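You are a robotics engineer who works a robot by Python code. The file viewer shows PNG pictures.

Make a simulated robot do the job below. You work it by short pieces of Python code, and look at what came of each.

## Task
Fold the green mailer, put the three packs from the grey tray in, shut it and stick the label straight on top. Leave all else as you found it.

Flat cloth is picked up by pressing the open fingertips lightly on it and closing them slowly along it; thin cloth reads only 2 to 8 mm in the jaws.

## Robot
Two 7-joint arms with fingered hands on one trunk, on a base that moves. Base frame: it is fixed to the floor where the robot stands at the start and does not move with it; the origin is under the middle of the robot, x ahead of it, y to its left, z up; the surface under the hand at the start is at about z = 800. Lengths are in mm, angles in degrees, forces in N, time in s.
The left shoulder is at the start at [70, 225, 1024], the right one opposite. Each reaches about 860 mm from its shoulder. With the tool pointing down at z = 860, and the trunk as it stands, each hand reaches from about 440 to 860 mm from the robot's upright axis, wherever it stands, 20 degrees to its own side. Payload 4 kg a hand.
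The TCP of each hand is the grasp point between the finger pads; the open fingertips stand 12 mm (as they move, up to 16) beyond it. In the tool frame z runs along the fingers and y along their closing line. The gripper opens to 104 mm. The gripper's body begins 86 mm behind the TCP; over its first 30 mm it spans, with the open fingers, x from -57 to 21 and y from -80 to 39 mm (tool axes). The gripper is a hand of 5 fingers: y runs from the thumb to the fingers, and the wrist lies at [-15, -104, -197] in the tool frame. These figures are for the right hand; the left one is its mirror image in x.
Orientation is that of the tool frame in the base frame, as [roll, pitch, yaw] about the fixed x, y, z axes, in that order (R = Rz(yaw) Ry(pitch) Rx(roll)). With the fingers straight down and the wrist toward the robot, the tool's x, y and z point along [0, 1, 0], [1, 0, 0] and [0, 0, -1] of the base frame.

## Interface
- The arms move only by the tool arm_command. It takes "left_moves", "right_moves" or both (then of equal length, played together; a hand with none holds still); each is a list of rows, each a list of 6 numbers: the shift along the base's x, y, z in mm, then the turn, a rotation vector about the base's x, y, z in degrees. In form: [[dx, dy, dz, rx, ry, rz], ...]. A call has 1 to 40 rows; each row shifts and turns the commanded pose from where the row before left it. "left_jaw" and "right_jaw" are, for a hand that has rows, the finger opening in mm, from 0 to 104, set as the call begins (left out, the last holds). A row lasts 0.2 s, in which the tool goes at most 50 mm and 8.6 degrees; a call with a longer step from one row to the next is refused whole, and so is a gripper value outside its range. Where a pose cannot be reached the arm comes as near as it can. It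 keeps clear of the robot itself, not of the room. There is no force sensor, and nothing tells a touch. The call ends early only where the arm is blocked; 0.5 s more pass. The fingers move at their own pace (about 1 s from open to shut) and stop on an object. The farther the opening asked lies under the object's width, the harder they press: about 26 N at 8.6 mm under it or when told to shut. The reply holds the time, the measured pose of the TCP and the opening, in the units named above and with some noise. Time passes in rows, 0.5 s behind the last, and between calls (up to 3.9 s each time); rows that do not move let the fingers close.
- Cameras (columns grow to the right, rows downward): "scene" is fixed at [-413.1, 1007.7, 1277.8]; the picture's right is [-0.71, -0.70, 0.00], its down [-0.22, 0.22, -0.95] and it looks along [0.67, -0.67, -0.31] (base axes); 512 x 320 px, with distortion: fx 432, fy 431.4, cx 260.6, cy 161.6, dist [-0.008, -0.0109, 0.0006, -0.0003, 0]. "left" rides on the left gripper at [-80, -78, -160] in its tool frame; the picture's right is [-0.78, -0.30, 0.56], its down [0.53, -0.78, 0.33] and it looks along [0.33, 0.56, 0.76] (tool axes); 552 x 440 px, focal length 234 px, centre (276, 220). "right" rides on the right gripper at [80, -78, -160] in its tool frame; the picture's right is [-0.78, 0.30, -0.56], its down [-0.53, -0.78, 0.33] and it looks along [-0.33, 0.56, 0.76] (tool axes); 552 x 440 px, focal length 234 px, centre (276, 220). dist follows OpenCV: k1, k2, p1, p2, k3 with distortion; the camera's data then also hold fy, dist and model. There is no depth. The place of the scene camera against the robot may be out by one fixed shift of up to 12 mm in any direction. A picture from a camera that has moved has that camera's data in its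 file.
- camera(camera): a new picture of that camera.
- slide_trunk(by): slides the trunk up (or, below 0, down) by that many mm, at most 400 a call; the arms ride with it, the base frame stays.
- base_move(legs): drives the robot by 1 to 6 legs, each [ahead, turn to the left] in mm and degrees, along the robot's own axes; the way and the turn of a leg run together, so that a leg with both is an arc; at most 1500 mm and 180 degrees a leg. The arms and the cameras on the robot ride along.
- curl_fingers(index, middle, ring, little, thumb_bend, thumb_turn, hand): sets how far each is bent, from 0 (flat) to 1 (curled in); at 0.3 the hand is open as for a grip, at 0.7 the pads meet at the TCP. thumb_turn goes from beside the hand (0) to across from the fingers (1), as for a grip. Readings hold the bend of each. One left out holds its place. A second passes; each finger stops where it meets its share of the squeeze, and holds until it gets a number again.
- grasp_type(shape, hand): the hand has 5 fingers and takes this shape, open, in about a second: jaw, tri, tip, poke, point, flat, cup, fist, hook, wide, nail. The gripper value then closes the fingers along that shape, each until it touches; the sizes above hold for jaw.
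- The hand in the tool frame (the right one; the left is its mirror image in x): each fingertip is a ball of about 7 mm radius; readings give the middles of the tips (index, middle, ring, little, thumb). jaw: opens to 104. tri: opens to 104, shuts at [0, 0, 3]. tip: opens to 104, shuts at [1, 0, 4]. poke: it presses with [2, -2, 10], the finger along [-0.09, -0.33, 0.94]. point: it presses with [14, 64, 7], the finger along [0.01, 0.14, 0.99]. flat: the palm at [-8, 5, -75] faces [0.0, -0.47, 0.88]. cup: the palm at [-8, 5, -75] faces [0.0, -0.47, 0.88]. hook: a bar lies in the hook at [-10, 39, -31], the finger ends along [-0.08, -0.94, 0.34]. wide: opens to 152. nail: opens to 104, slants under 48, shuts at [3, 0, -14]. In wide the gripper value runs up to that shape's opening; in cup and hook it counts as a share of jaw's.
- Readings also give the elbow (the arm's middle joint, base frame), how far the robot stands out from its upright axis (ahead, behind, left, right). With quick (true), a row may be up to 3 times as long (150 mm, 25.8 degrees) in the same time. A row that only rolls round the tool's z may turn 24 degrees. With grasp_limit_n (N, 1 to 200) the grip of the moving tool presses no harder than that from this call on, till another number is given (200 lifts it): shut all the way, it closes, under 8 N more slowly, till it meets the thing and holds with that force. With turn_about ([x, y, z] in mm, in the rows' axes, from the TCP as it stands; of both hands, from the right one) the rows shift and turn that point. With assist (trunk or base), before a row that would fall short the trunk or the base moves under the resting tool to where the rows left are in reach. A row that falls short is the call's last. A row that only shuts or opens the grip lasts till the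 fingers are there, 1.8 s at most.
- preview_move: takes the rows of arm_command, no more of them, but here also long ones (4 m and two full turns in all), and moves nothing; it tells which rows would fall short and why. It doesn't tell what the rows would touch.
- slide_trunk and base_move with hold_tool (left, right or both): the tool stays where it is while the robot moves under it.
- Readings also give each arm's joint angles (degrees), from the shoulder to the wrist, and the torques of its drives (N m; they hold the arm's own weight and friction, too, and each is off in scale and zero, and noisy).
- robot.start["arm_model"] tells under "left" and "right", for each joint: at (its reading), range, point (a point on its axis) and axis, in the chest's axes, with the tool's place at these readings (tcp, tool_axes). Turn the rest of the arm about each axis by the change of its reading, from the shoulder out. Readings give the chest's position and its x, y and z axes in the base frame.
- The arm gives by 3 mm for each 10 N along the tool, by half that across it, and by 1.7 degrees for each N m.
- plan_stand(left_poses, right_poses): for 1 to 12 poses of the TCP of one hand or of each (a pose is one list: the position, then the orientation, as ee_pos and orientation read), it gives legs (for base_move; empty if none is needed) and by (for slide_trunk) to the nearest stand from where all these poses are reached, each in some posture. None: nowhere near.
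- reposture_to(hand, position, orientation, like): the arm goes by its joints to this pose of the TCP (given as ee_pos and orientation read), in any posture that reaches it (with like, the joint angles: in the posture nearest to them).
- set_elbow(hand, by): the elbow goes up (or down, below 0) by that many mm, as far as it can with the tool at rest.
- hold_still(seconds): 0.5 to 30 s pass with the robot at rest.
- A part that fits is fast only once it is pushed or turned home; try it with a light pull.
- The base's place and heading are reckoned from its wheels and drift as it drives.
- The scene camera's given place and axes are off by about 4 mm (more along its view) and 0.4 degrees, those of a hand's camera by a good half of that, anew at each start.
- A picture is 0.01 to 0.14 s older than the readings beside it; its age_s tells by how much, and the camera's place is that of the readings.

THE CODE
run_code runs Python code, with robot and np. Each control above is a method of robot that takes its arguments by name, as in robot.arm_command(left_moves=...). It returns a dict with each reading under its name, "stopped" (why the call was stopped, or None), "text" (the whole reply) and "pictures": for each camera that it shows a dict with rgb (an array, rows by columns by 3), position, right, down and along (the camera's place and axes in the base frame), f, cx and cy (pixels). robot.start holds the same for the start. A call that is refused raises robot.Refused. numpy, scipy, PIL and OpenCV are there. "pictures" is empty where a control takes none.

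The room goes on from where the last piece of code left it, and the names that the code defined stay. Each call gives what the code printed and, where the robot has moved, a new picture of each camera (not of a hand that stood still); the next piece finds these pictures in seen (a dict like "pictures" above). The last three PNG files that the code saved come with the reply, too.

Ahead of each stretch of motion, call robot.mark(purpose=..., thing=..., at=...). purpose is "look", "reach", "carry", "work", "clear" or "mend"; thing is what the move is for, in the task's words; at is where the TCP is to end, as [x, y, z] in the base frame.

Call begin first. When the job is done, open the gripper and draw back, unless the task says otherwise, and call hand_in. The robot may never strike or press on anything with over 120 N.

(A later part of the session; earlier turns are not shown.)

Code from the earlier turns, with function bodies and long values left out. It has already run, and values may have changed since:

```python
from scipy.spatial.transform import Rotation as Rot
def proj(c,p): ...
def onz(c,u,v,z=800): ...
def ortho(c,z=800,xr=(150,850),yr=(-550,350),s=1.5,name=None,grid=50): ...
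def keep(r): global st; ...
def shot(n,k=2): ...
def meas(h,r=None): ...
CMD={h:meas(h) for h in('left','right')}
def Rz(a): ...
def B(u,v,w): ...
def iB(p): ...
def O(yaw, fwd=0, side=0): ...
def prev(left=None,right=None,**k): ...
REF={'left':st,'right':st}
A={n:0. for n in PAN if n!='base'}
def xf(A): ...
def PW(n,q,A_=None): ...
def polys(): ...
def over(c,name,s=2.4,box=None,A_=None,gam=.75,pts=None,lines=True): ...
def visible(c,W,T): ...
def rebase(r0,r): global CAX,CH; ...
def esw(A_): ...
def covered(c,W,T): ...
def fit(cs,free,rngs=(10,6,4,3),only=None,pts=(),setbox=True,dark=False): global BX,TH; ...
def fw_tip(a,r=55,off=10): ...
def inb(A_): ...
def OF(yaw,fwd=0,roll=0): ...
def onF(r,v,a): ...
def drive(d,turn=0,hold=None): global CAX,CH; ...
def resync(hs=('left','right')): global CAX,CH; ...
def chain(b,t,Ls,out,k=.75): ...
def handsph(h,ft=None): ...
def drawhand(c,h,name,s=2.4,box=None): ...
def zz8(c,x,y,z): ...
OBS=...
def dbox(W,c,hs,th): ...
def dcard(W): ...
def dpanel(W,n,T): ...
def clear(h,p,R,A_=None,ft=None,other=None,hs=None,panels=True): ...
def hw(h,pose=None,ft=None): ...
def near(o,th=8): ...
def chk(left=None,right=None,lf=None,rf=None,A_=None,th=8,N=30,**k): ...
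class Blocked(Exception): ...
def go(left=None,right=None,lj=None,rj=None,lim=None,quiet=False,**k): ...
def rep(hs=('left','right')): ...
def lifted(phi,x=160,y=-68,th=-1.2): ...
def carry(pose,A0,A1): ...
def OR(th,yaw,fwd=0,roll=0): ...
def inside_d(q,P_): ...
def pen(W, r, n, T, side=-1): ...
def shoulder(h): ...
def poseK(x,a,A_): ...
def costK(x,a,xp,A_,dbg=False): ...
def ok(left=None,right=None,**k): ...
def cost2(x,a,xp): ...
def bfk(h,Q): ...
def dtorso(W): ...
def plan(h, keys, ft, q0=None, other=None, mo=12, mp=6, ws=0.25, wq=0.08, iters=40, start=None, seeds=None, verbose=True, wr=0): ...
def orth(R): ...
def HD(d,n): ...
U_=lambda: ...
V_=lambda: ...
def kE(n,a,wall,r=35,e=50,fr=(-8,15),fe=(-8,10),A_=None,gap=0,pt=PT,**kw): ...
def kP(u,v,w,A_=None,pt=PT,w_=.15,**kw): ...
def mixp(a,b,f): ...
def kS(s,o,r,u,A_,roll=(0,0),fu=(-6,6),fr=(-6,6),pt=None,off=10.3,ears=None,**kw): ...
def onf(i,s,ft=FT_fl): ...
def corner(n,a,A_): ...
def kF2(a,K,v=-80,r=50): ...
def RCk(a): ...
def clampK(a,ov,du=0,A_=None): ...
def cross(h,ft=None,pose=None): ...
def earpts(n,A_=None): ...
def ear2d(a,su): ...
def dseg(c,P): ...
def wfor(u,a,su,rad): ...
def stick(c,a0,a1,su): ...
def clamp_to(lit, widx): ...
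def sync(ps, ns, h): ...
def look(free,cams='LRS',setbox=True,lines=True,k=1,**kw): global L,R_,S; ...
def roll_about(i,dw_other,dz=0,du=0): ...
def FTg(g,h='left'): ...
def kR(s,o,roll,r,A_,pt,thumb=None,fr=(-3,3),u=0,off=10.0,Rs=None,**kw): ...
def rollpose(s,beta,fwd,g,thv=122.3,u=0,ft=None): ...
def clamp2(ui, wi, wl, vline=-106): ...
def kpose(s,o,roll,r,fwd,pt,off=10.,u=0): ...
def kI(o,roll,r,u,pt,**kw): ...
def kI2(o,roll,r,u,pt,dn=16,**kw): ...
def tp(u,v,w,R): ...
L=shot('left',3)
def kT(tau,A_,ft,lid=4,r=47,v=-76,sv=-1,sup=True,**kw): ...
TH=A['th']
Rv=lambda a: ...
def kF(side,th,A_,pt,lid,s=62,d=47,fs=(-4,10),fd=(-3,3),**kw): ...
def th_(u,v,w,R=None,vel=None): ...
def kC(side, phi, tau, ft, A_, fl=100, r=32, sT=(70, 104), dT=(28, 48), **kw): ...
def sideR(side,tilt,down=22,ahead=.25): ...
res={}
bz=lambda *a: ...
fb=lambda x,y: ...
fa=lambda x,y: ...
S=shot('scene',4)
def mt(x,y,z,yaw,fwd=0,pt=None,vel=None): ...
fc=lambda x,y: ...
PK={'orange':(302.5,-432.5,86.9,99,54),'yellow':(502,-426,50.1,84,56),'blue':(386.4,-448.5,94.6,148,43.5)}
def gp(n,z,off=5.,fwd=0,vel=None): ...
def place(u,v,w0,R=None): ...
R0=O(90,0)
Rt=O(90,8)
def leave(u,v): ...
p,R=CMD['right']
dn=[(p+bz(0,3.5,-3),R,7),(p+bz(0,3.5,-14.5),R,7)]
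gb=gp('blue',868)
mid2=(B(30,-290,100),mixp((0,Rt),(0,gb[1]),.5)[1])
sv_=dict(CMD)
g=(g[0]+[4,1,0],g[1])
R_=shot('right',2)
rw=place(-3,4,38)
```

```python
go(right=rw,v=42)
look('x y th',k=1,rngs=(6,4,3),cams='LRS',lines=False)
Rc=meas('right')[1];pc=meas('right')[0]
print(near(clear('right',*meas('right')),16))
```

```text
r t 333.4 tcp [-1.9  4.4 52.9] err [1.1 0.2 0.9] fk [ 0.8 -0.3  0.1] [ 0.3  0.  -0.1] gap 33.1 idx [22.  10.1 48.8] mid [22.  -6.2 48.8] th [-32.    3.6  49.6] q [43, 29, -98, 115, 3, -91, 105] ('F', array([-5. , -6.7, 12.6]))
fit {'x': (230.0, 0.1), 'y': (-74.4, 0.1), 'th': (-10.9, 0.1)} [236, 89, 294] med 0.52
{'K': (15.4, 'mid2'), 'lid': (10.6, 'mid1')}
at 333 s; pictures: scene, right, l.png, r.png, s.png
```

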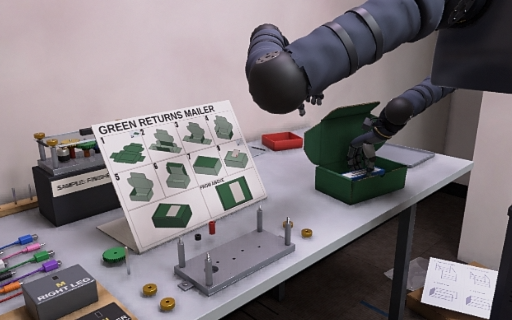

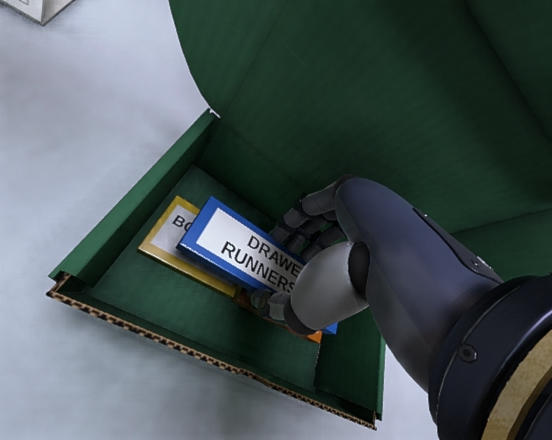

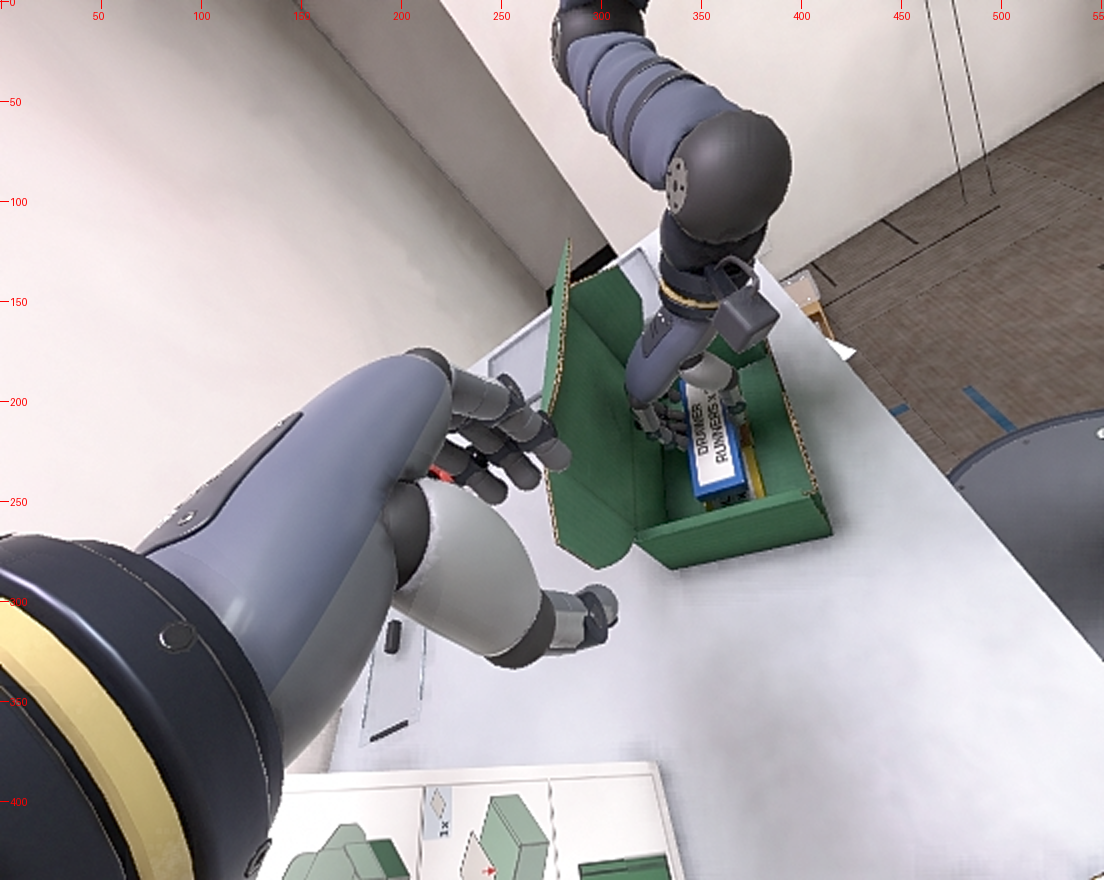

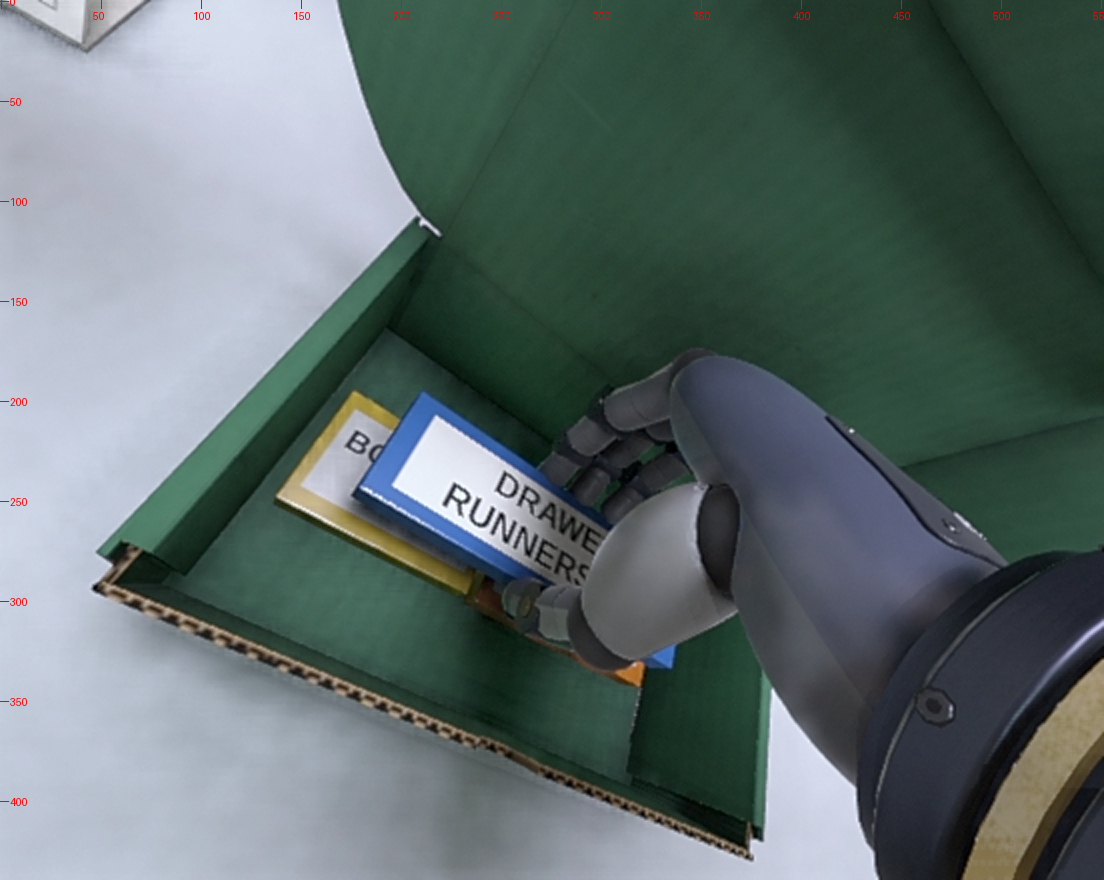

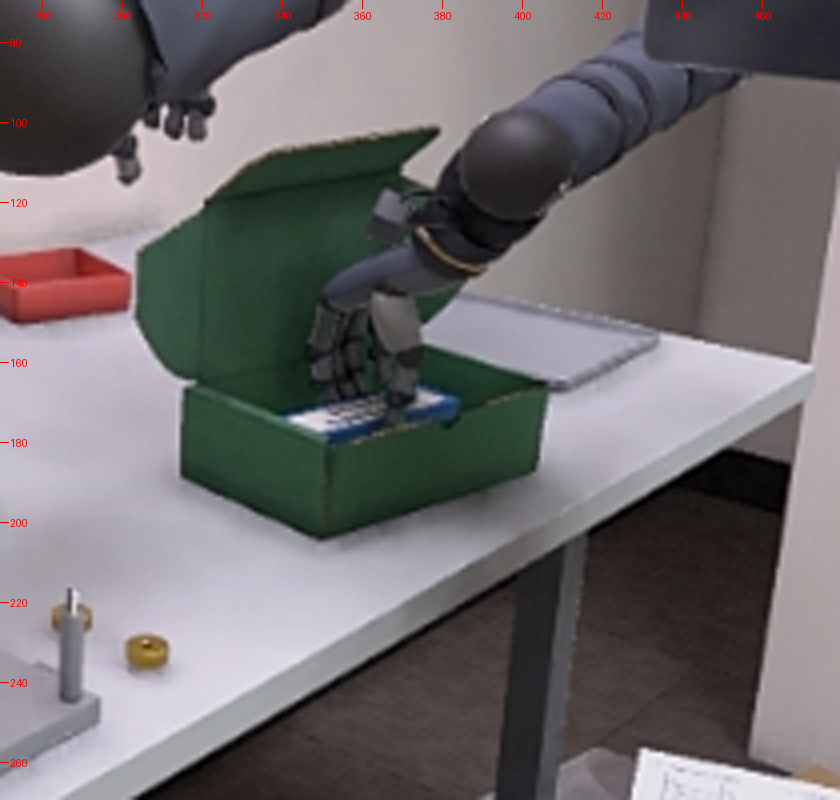

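```python
for z in (818,822):print(z,[iB(onz(R_,*q,z)).round(1).tolist() for q in((177,195.5),(140.5,247),(237,286),(320,338))])
A8={**A,'K':91,'tuck':52}
Rh=O(90,0);ph=B(-4,4,12);othR=hw('right',(ph,Rh),FTg(70,'right'))
print(near(clear('right',ph,Rh,A8,ft=FTg(70,'right')-[0,0,3.5]),14))
for G_ in (60,76):
    ft=FTg(G_,'left')-[0,0,3.5]
    keys=[kF('L',t,A8,ft[4],l,s=60,d=47) for t,l in ((0,-1),(20,9),(50,9),(82,5),(114,3))]
    ps,Q,c=plan('left',keys,ft,other=othR,seeds=sideR('L',-15,down=5,ahead=.15),q0=[10,5,0,85,100,-95,-80],iters=60,mp=13)
    for (p,R) in ps:print('  ',iB(p).round(0),(R.T@Rz(TH)).round(2).tolist())
    res[G_]=(ps,Q,keys,ft)
```

```text
818 [[23.5, 96.7, 14.5], [-29.8, 95.1, 14.5], [-20.9, 11.4, 14.5], [-27.0, -93.9, 14.5]]
822 [[21.4, 96.4, 18.5], [-30.9, 94.9, 18.5], [-22.1, 12.9, 18.5], [-28.1, -90.4, 18.5]]
{'table': (2.9, 'mid3'), 'base': (0.4, 'mid3'), 'F': (4.6, 'th1'), 'K': (6.4, 'mid1'), 'lid': (13.9, 'mid1')}
cost 22.7
0 pt [ 80. 149. 129.] e 0.8 dir [ 0.11 -0.6   0.79] palm [ 0.32 -0.73 -0.6 ] q [22, 5, -4, 38, 132, -107, -124] {'flL': (-4.0, 'th3')}
1 pt [ 53. 146. 131.] e 0.3 dir [-0.01 -0.7   0.72] palm [ 0.23 -0.7  -0.68] q [21, 7, -7, 45, 128, -109, -119] {'flL': (-0.3, 'th2')}
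2 pt [ 32. 137. 131.] e 0.2 dir [-0.06 -0.74  0.67] palm [ 0.23 -0.66 -0.71] q [16, 9, -10, 55, 127, -106, -118] {'flL': (-0.2, 'th3')}
3 pt [ 22. 117. 127.] e 0.0 dir [-0.05 -0.72  0.69] palm [ 0.27 -0.68 -0.68] q [13, 6, -7, 57, 126, -106, -120] {'flL': (-0.2, 'th3')}
4 pt [ 17.  90. 123.] e 0.2 dir [-0.05 -0.69  0.72] palm [ 0.32 -0.7  -0.64] q [11, 4, -8, 57, 126, -105, -125] {'flL': (-0.1, 'th3')}
   [ 75. 152. 167.] [[0.94, 0.32, 0.11], [-0.12, -0.01, 0.99], [0.32, -0.95, 0.03]]
   [ 47. 146. 169.] [[0.97, 0.16, 0.17], [-0.15, -0.1, 0.98], [0.18, -0.98, -0.07]]
   [ 24. 134. 168.] [[0.97, 0.11, 0.21], [-0.19, -0.16, 0.97], [0.14, -0.98, -0.13]]
   [ 13. 116. 164.] [[0.96, 0.15, 0.23], [-0.21, -0.13, 0.97], [0.18, -0.98, -0.09]]
   [  7.  90. 160.] [[0.95, 0.2, 0.26], [-0.24, -0.1, 0.96], [0.22, -0.98, -0.04]]
cost 22.9
0 pt [ 80. 152. 126.] e 0.5 dir [ 0.09 -0.64  0.76] palm [ 0.34 -0.7  -0.63] q [21, 3, 2, 43, 125, -107, -121] {'flL': (-2.9, 'th3')}
1 pt [ 55. 146. 125.] e 0.3 dir [ 0.01 -0.71  0.71] palm [ 0.25 -0.68 -0.69] q [19, 5, -2, 49, 124, -108, -117] {'flL': (-0.2, 'th2')}
2 pt [ 33. 137. 122.] e 0.2 dir [-0.02 -0.74  0.67] palm [ 0.24 -0.66 -0.72] q [14, 5, -2, 56, 121, -107, -116] {'flL': (-0.3, 'th3')}
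3 pt [ 18. 118. 121.] e 0.1 dir [-0.01 -0.69  0.72] palm [ 0.3  -0.69 -0.66] q [10, 3, -2, 60, 123, -106, -119] {'flL': (-0.2, 'th3')}
4 pt [ 17.  90. 123.] e 0.4 dir [-0.06 -0.68  0.73] palm [ 0.44 -0.67 -0.59] q [7, 0, -2, 62, 122, -106, -129] {'flL': (-0.1, 'th3')}
   [ 73. 151. 172.] [[0.94, 0.31, 0.16], [-0.15, -0.06, 0.99], [0.32, -0.95, -0.01]]
   [ 47. 143. 170.] [[0.97, 0.18, 0.17], [-0.15, -0.12, 0.98], [0.2, -0.98, -0.09]]
   [ 25. 132. 167.] [[0.97, 0.15, 0.19], [-0.17, -0.16, 0.97], [0.17, -0.98, -0.13]]
   [  8. 115. 166.] [[0.95, 0.21, 0.22], [-0.2, -0.11, 0.97], [0.23, -0.97, -0.06]]
   [  1.  88. 166.] [[0.89, 0.28, 0.35], [-0.33, -0.11, 0.94], [0.3, -0.95, -0.0]]
at 333 s; pictures: none, as the robot has not moved
```

```python
psL,QL,keysL,ftL=res[60]
def tl(u,v,w,R,vel=None):
    p=B(u,v,w)-R@ftL[4];return (p,R)+((vel,) if vel else ())
pl,Rl=CMD['left'];Rs=psL[0][1]
lw=[tl(55,205,245,mixp((0,Rl),(0,Rs),.62)[1],30),tl(94,172,185,Rs,30),tl(94,150,131,Rs,25)]
sw=[tl(52,146,131,psL[1][1],14),tl(31,137,131,psL[2][1],14),tl(22,117,127,psL[3][1],14),tl(20,92,124,psL[4][1],14)]
chk(left=lw,lf=ftL,A_=A8,N=60,th=30,w=8.4)
r=prev(left=lw+sw,w=8.4)
```

```text
chk left {'table': (24.2, 'wrist', 1.0), 'card': (8.0, 'wrist', 1.0), 'flL': (6.5, 'th2', 0.95)}
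20 rows: ['every row is in reach']
at 333 s; pictures: scene
```

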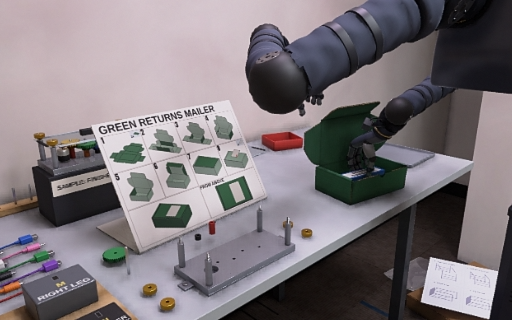

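```python
print(onz(L,329,381,801).round(0),onz(L,340,439,801).round(0),onz(R_,43,25,801).round(0))
o=np.array([378,176,801.]);e1=np.array([-.04,1,0]);e2=np.array([.37,0,.93])
print(proj(L,np.array([o,o+150*e2,o+250*e2,o+60*e1])).round(0))
for yw,dn_ in((0,0),(8,0),(8,8),(12,10)):
    R=Rz(yw)@Rs;R=Rot.from_rotvec(U_()*np.radians(dn_)).as_matrix()@R
    k=tl(90,151,130,R);c=clear('left',*k,A8,ft=ftL);print(yw,dn_,(R.T@Rz(TH)).round(2)[1:].tolist(),c['card'],c['flL'],c['table'],c['nuts'],(k[0]+R@[15,-104,-197]).round(0))
```

```text
[381. 170. 801.] [383. 239. 801.] [384. 172. 801.]
[[332. 385.]
 [245. 383.]
 [166. 381.]
 [344. 436.]]
0 0 [[-0.12, -0.01, 0.99], [0.32, -0.95, 0.03]] (11.1, 'wrist') (4.7, 'th3') (23.2, 'wrist') (49.1, 'cam') [342. 257. 864.]
8 0 [[-0.11, -0.03, 0.99], [0.45, -0.89, 0.03]] (37.0, 'wrist') (2.8, 'th3') (23.2, 'wrist') (52.9, 'wrist') [314. 254. 864.]
8 8 [[-0.11, -0.17, 0.98], [0.45, -0.89, -0.1]] (45.2, 'wrist') (0.7, 'idx3') (49.9, 'wrist') (67.4, 'cam') [316. 262. 891.]
12 10 [[-0.11, -0.21, 0.97], [0.51, -0.85, -0.12]] (59.9, 'wrist') (-0.9, 'idx3') (55.9, 'wrist') (66.0, 'wrist') [302. 260. 897.]
at 333 s; pictures: none, as the robot has not moved
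```

```python
Rs=Rot.from_rotvec(U_()*np.radians(3)).as_matrix()@Rz(8)@psL[0][1]
lw=[tl(55,205,245,mixp((0,Rl),(0,Rs),.62)[1],30),tl(95,172,185,Rs,30),tl(94,150,131,Rs,25)]
sw=[tl(52,146,131,Rz(4)@psL[1][1],14),tl(31,137,131,psL[2][1],14),tl(22,117,127,psL[3][1],14),tl(20,92,124,psL[4][1],14)]
chk(left=lw,lf=ftL,A_=A8,N=60,th=30,w=8.4);ok(left=lw+sw,w=8.4)
p,R=CMD['right']
go(right=[(p+bz(0,0,-15.5),R,6)])
robot.mark(purpose="clear",thing="blue pack",at=CMD['right'][0].round(0).tolist())
go(right=[(B(-4,4,36.5),R)],rj=70,lim=200,n=1)
R_=shot('right',1);over(R_,'r.png',s=3,box=(100,150,400,400),lines=False)
```

```text
chk left {'flL': (4.2, 'th2', 0.97)}
20 rows: ['every row is in reach']
r t 334.4 tcp [-2.9  5.7 36.8] err [-1.   1.   0.3] fk [-0.1  1.1 -0.2] [ 0.3  0.  -0.1] gap 33.1 idx [21.  11.6 32.7] mid [21.1 -4.6 32.7] th [-33.    4.6  33.5] q [42, 28, -100, 112, 2, -89, 107] ('F', array([-5. , -6.4, 12.9]))
r t 335.1 tcp [-4.1  2.8 37.2] err [-0.4 -1.2  0.7] fk [ 0.1 -0.2 -0.1] [ 0.3 -0.1 -0.2] gap 41.1 idx [22.7  9.8 33. ] mid [23.2 -7.8 32.4] th [-35.9   2.1  34. ] q [42, 29, -100, 113, 2, -90, 107] ('F', array([-6. , -6.6, 14.1]))
at 335 s; pictures: scene, right, r.png
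```

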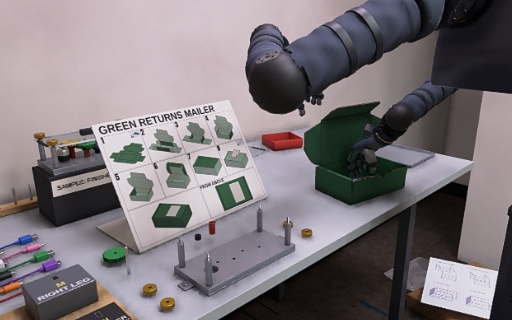

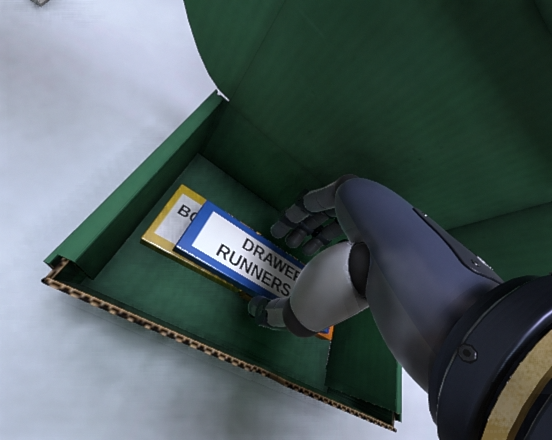

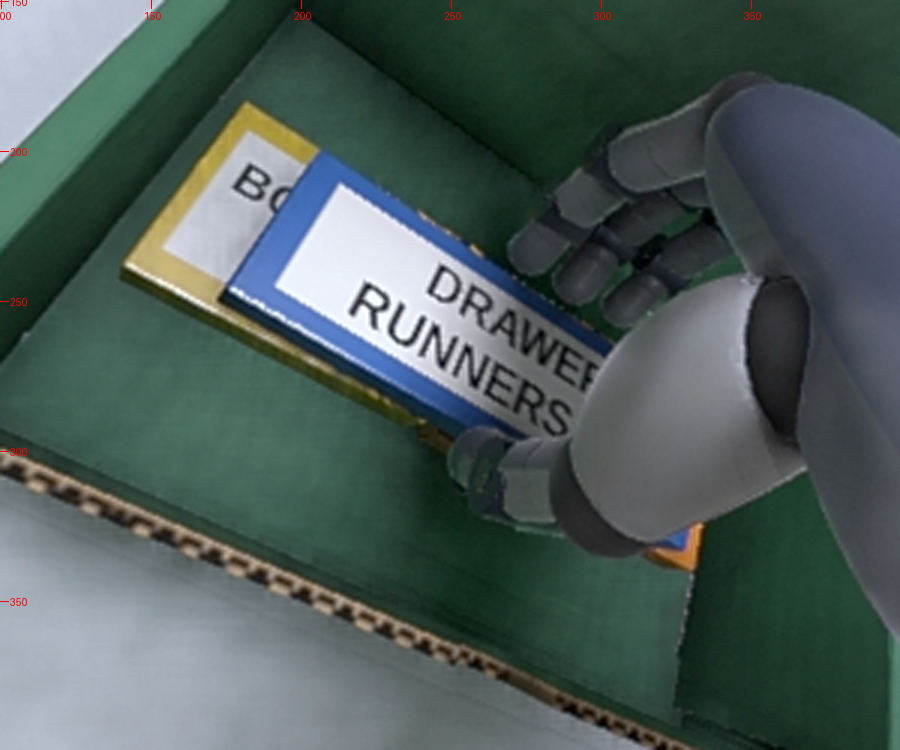

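```python
p,R=CMD['right'];REF['right']=st
rw=sync([(p+[0,0,.01],R),(B(-3,4,16),R),(B(-3,4,0),R),(B(-3,4,-.01),R)],[4,3,3,2],'right')
robot.mark(purpose="reach",thing="left dust flap of the mailer's lid",at=lw[-1][0].round(0).tolist())
go(left=lw,right=rw,w=8.4,lj=60)
look('x y th lid K tuck flL',k=1,rngs=(6,4,3))
```

```text
l t 338.3 tcp [ 85.9 149.5 171.8] err [-2.3 -0.   3.1] fk [-0.4  0.1  0.5] [-0.1 -0.2  0. ] gap 59.4 idx [ 78.1 139.9 208.1] mid [ 93.9 146.9 209.6] th [ 91.  150.  134.3] q [18, 10, -14, 48, 142, -94, -129] ('F', array([-4.9,  8. ,  0.6]))
r t 338.3 tcp [-2.3  4.5  9.9] err [0.8 0.4 9.9] fk [3.4 1.2 9.3] [ 0.6 -0.6 -0.2] gap 68.7 idx [39.3 11.3  6.2] mid [38.7 -6.7  8. ] th [-47.1   2.4   7.3] q [40, 28, -100, 108, -1, -86, 108] ('F', array([  3. ,   4. , -26.7]))
fit {'x': (230.0, 0.1), 'y': (-71.8, 0.1), 'th': (-11.3, 0.1), 'lid': (5.4, 0.7), 'K': (85.9, 0.4), 'tuck': (52.6, 0.8), 'flL': (5.6, 0.4)} [108, 93, 233] med 0.54
at 338 s; pictures: scene, right, left, l.png, r.png, s.png
```

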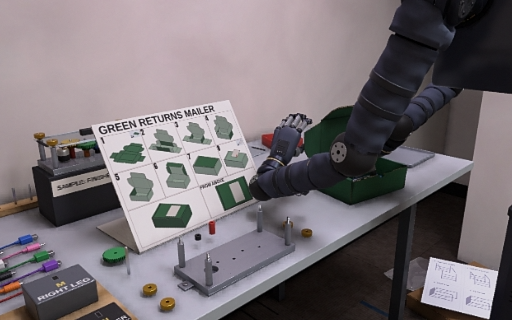

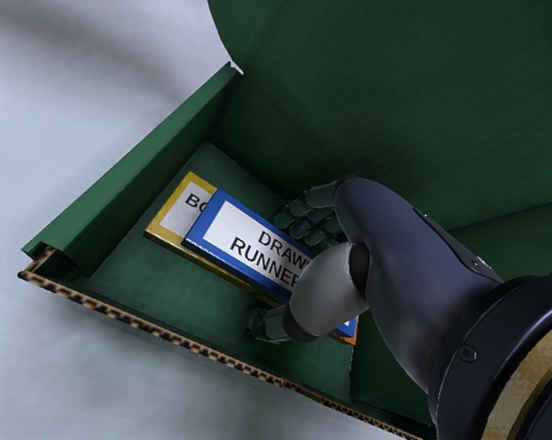

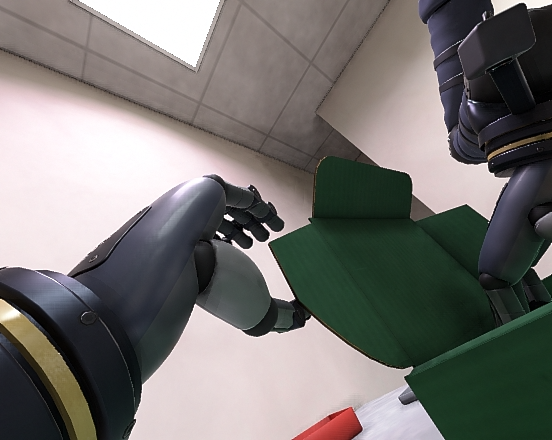

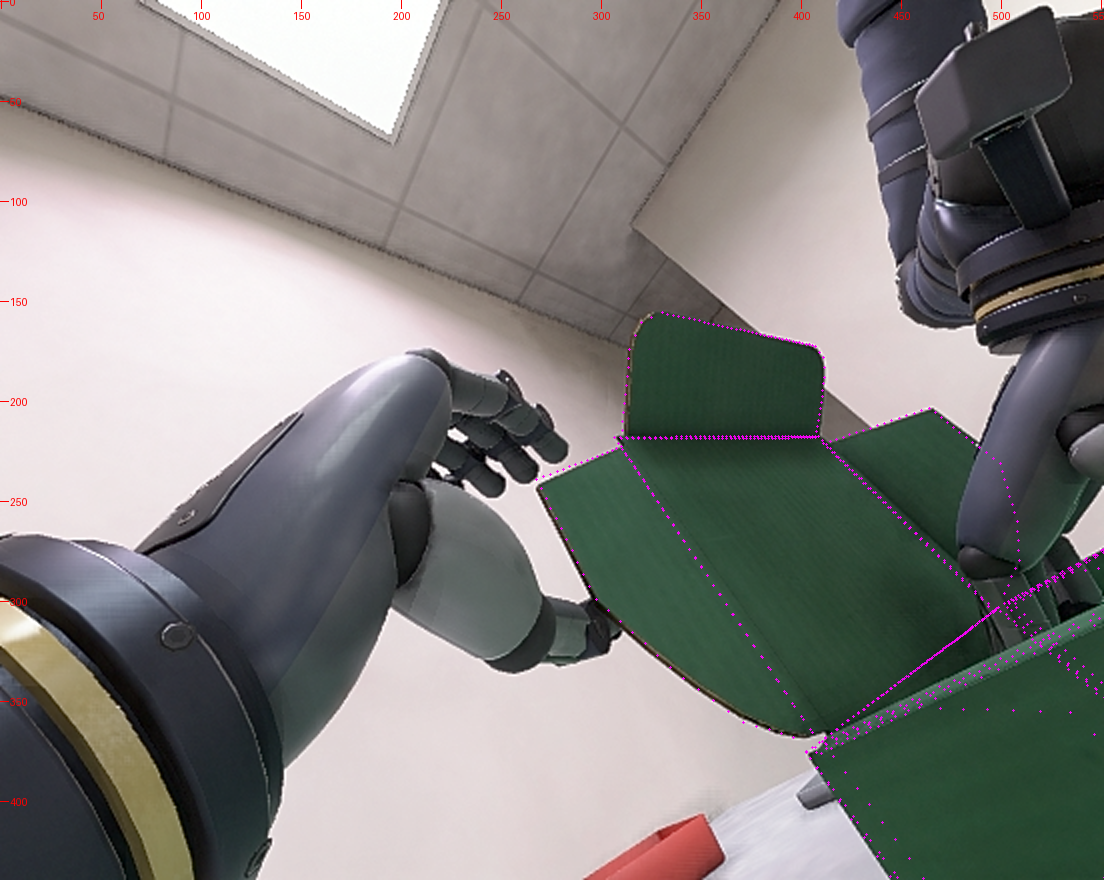

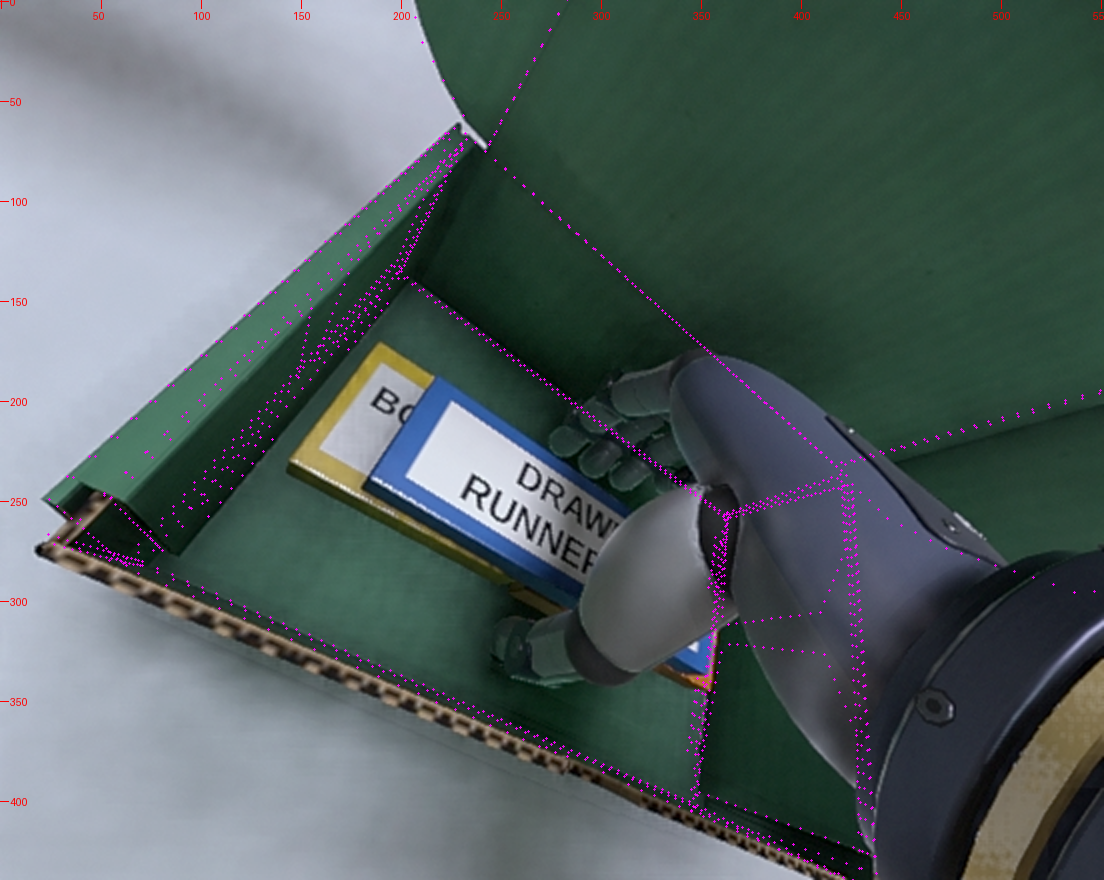

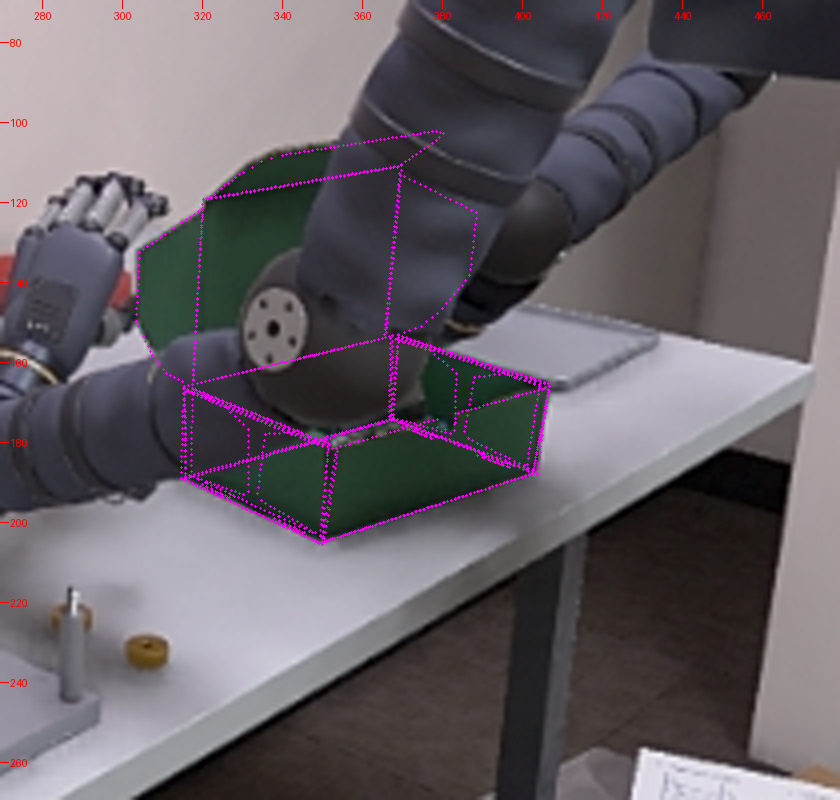

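```python
def armclr(h,pose=None,el=None):
    p,R=pose or meas(h);w=p+R@np.array([15 if h=='left' else -15,-104,-197.]);e=np.array(st[h+'_elbow']) if el is None else el
    W=np.array([e+(w-e)*f for f in np.linspace(0,1,12)]);o={k:round(float(dbox(W,*v).min()-48),0) for k,v in OBS.items()};o['card']=round(float(dcard(W).min()-48),0);return w.round(0),e.round(0),{k:v for k,v in o.items() if v<60}
print(armclr('left'))
for k in sw:print(armclr('left',k[:2]))
for nm,q in(('post1',(260,209)),('post2',(288,218))):print(nm,[onz(S,*q,z).round(0).tolist() for z in (875,885,895)])
S=shot('scene',3);over(S,'s.png',s=5,box=(170,130,360,300),lines=False)
```

```text
(array([316., 255., 878.]), array([  48.,  270., 1023.]), {'table': 29.0, 'nuts': 47.0, 'gear': 12.0, 'frame': 59.0, 'card': 32.0})
(array([323., 265., 887.]), array([  48.,  270., 1023.]), {'table': 38.0, 'nuts': 56.0, 'gear': 8.0, 'card': 29.0})
(array([325., 259., 901.]), array([  48.,  270., 1023.]), {'table': 52.0, 'gear': 18.0, 'card': 32.0})
(array([305., 241., 889.]), array([  48.,  270., 1023.]), {'table': 40.0, 'nuts': 51.0, 'gear': 26.0, 'card': 46.0})
(array([293., 216., 876.]), array([  48.,  270., 1023.]), {'table': 27.0, 'nuts': 43.0, 'gear': 42.0, 'frame': 57.0, 'card': 54.0})
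post1 [[231.0, 350.0, 875.0], [215.0, 366.0, 885.0], [200.0, 381.0, 895.0]]
post2 [[154.0, 341.0, 875.0], [140.0, 357.0, 885.0], [127.0, 372.0, 895.0]]
at 338 s; pictures: s.png
```

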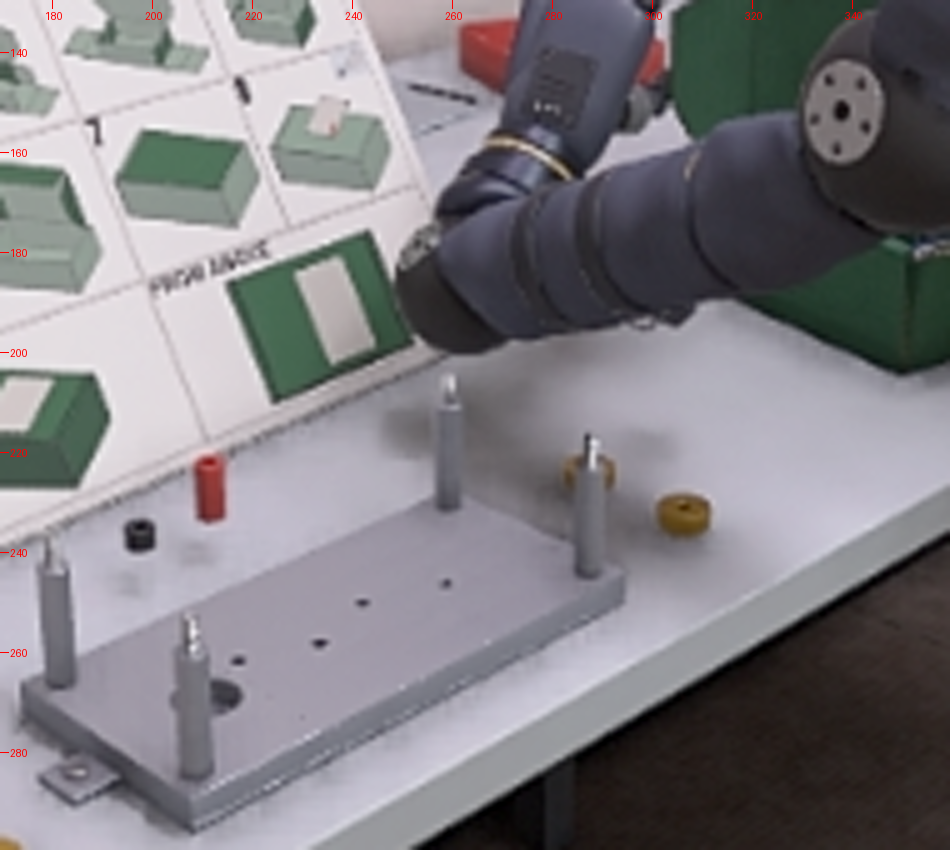

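```python
sw=[tl(54,145,129,Rz(5)@psL[1][1],14),tl(34,136,129,Rz(3)@psL[2][1],14),tl(26,116,126,psL[3][1],14),tl(26,92,124,psL[4][1],14)]
ok(left=sw)
robot.mark(purpose="work",thing="left dust flap of the mailer's lid",at=sw[-1][0].round(0).tolist())
go(left=sw[:3])
A.update(flL=80,lid=8,K=90)
look('x y th lid K tuck',k=1,rngs=(14,8,5,3));print(near(clear('left',*meas('left')),20));print(near(clear('left',*sw[3][:2],{**A,'flL':112},other=hw('right',meas('right'))),25))
```

```text
8 rows: ['every row is in reach']
l t 340.2 tcp [ 15.2 115.1 166.6] err [-2.2  1.3  3.4] fk [-0.2  0.7  2. ] [ 0.1  0.  -0.1] gap 58.4 idx [  2.4 104.9 201.3] mid [ 19.4 106.9 204.2] th [ 21.6 116.6 131. ] q [15, 12, -19, 56, 136, -101, -124] ('F', array([-5.2,  4.6,  1.7]))
fit {'x': (230.2, 0.1), 'y': (-71.9, 0.1), 'th': (-11.2, 0.1), 'lid': (5.2, 0.5), 'K': (90.8, 0.3), 'tuck': (53.6, 0.8)} [126, 79, 209] med 0.53
{'lid': (16.2, 'ring3'), 'tuck': (11.6, 'ring3'), 'flL': (-2.5, 'th3')}
{'lid': (5.6, 'lit3'), 'tuck': (3.9, 'ring3'), 'flL': (-3.9, 'th3')}
at 340 s; pictures: scene, left, l.png, r.png, s.png
```

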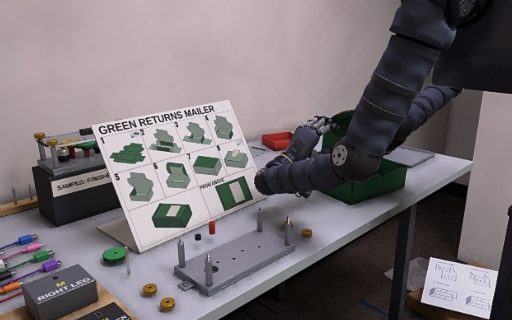

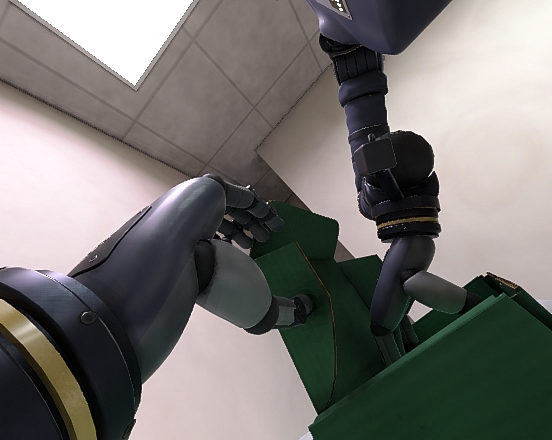

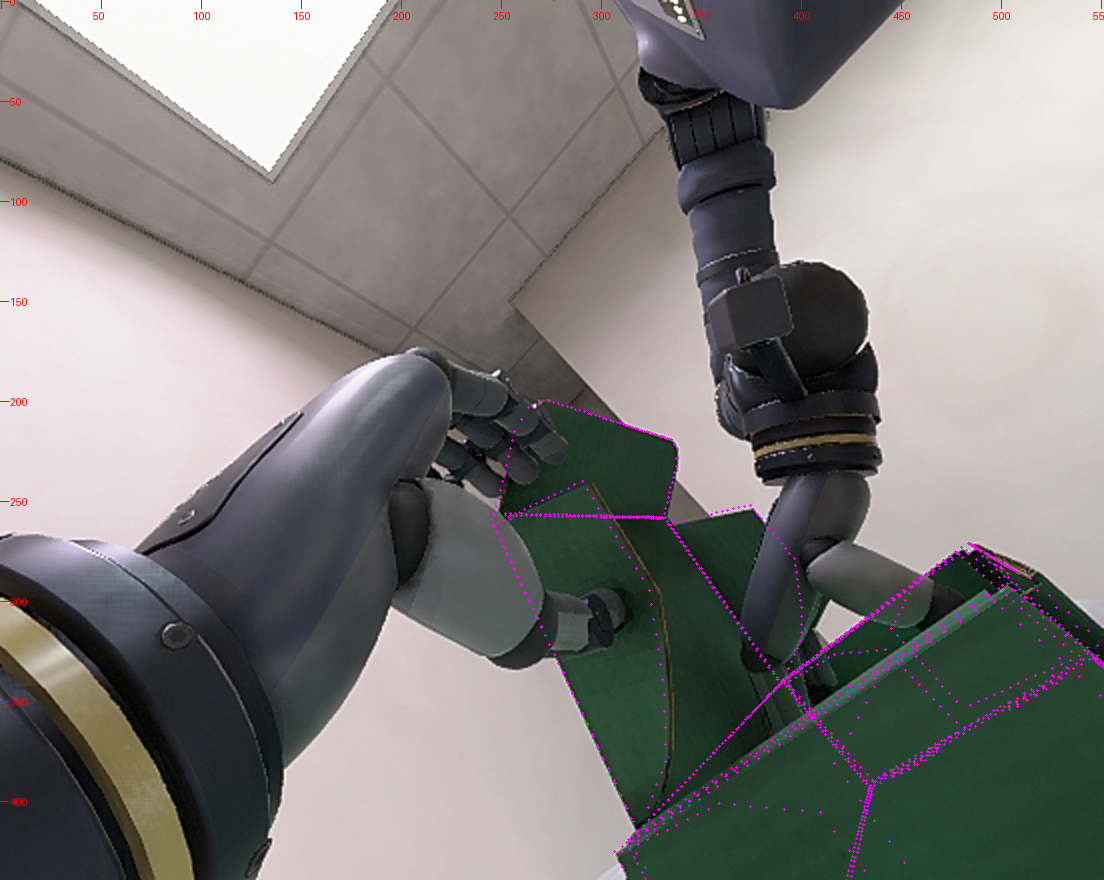

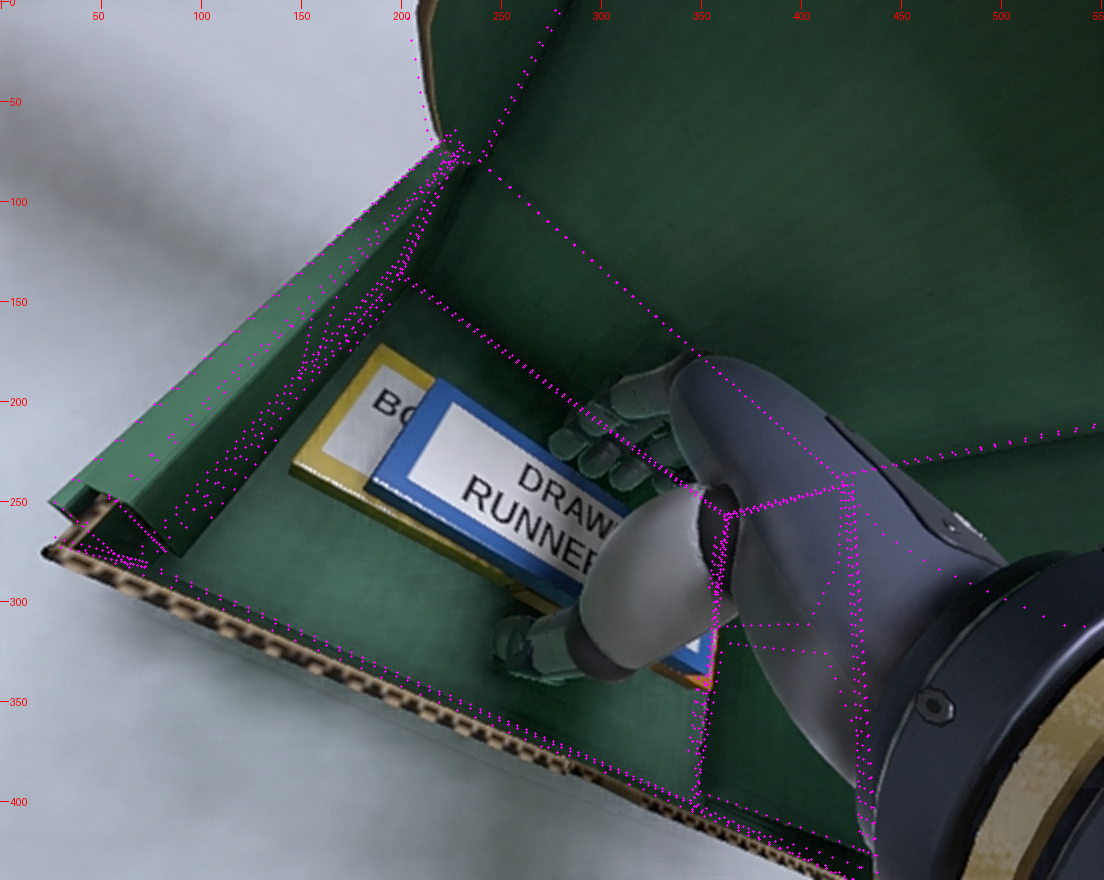

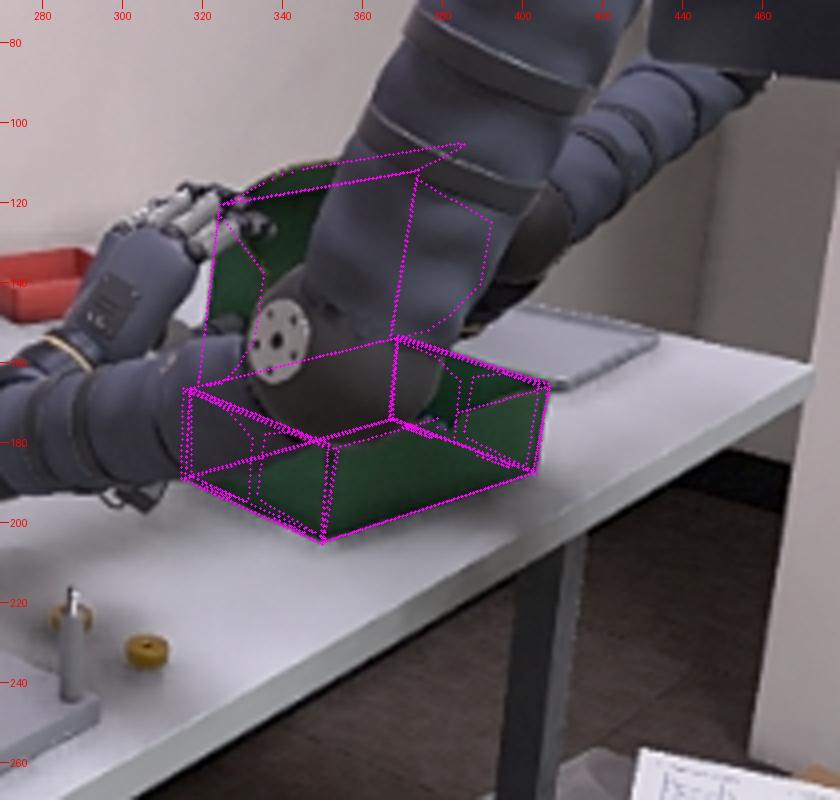

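```python
R4=Rv(-7)@psL[4][1];k=tl(22,92,120,R4,13)
print(near(clear('left',k[0]+[-2,1,3],k[1],{**A,'flL':112},other=hw('right',meas('right'))),25));ok(left=[k])
go(left=[k])
A.update(flL=110)
look('lid K tuck',k=1,rngs=(8,5,3))
```

```text
{'lid': (21.6, 'lit3'), 'tuck': (10.4, 'lit3'), 'flL': (-1.0, 'th3')}
3 rows: ['every row is in reach']
l t 341.5 tcp [  5.7  92.  157.7] err [-1.7  0.8  2.4] fk [-0.6  0.8  1.6] [0.1 0.1 0.1] gap 59.6 idx [-12.3  82.8 190.3] mid [  3.9  85.6 195.8] th [ 20.   92.7 122.5] q [15, 9, -19, 53, 134, -105, -136] ('F', array([-4.2,  4.1,  1.3]))
fit {'lid': (2.9, 0.5), 'K': (90.2, 0.2), 'tuck': (53.8, 0.9)} [67, 59, 180] med 0.49
at 341 s; pictures: scene, left, l.png, r.png, s.png
```

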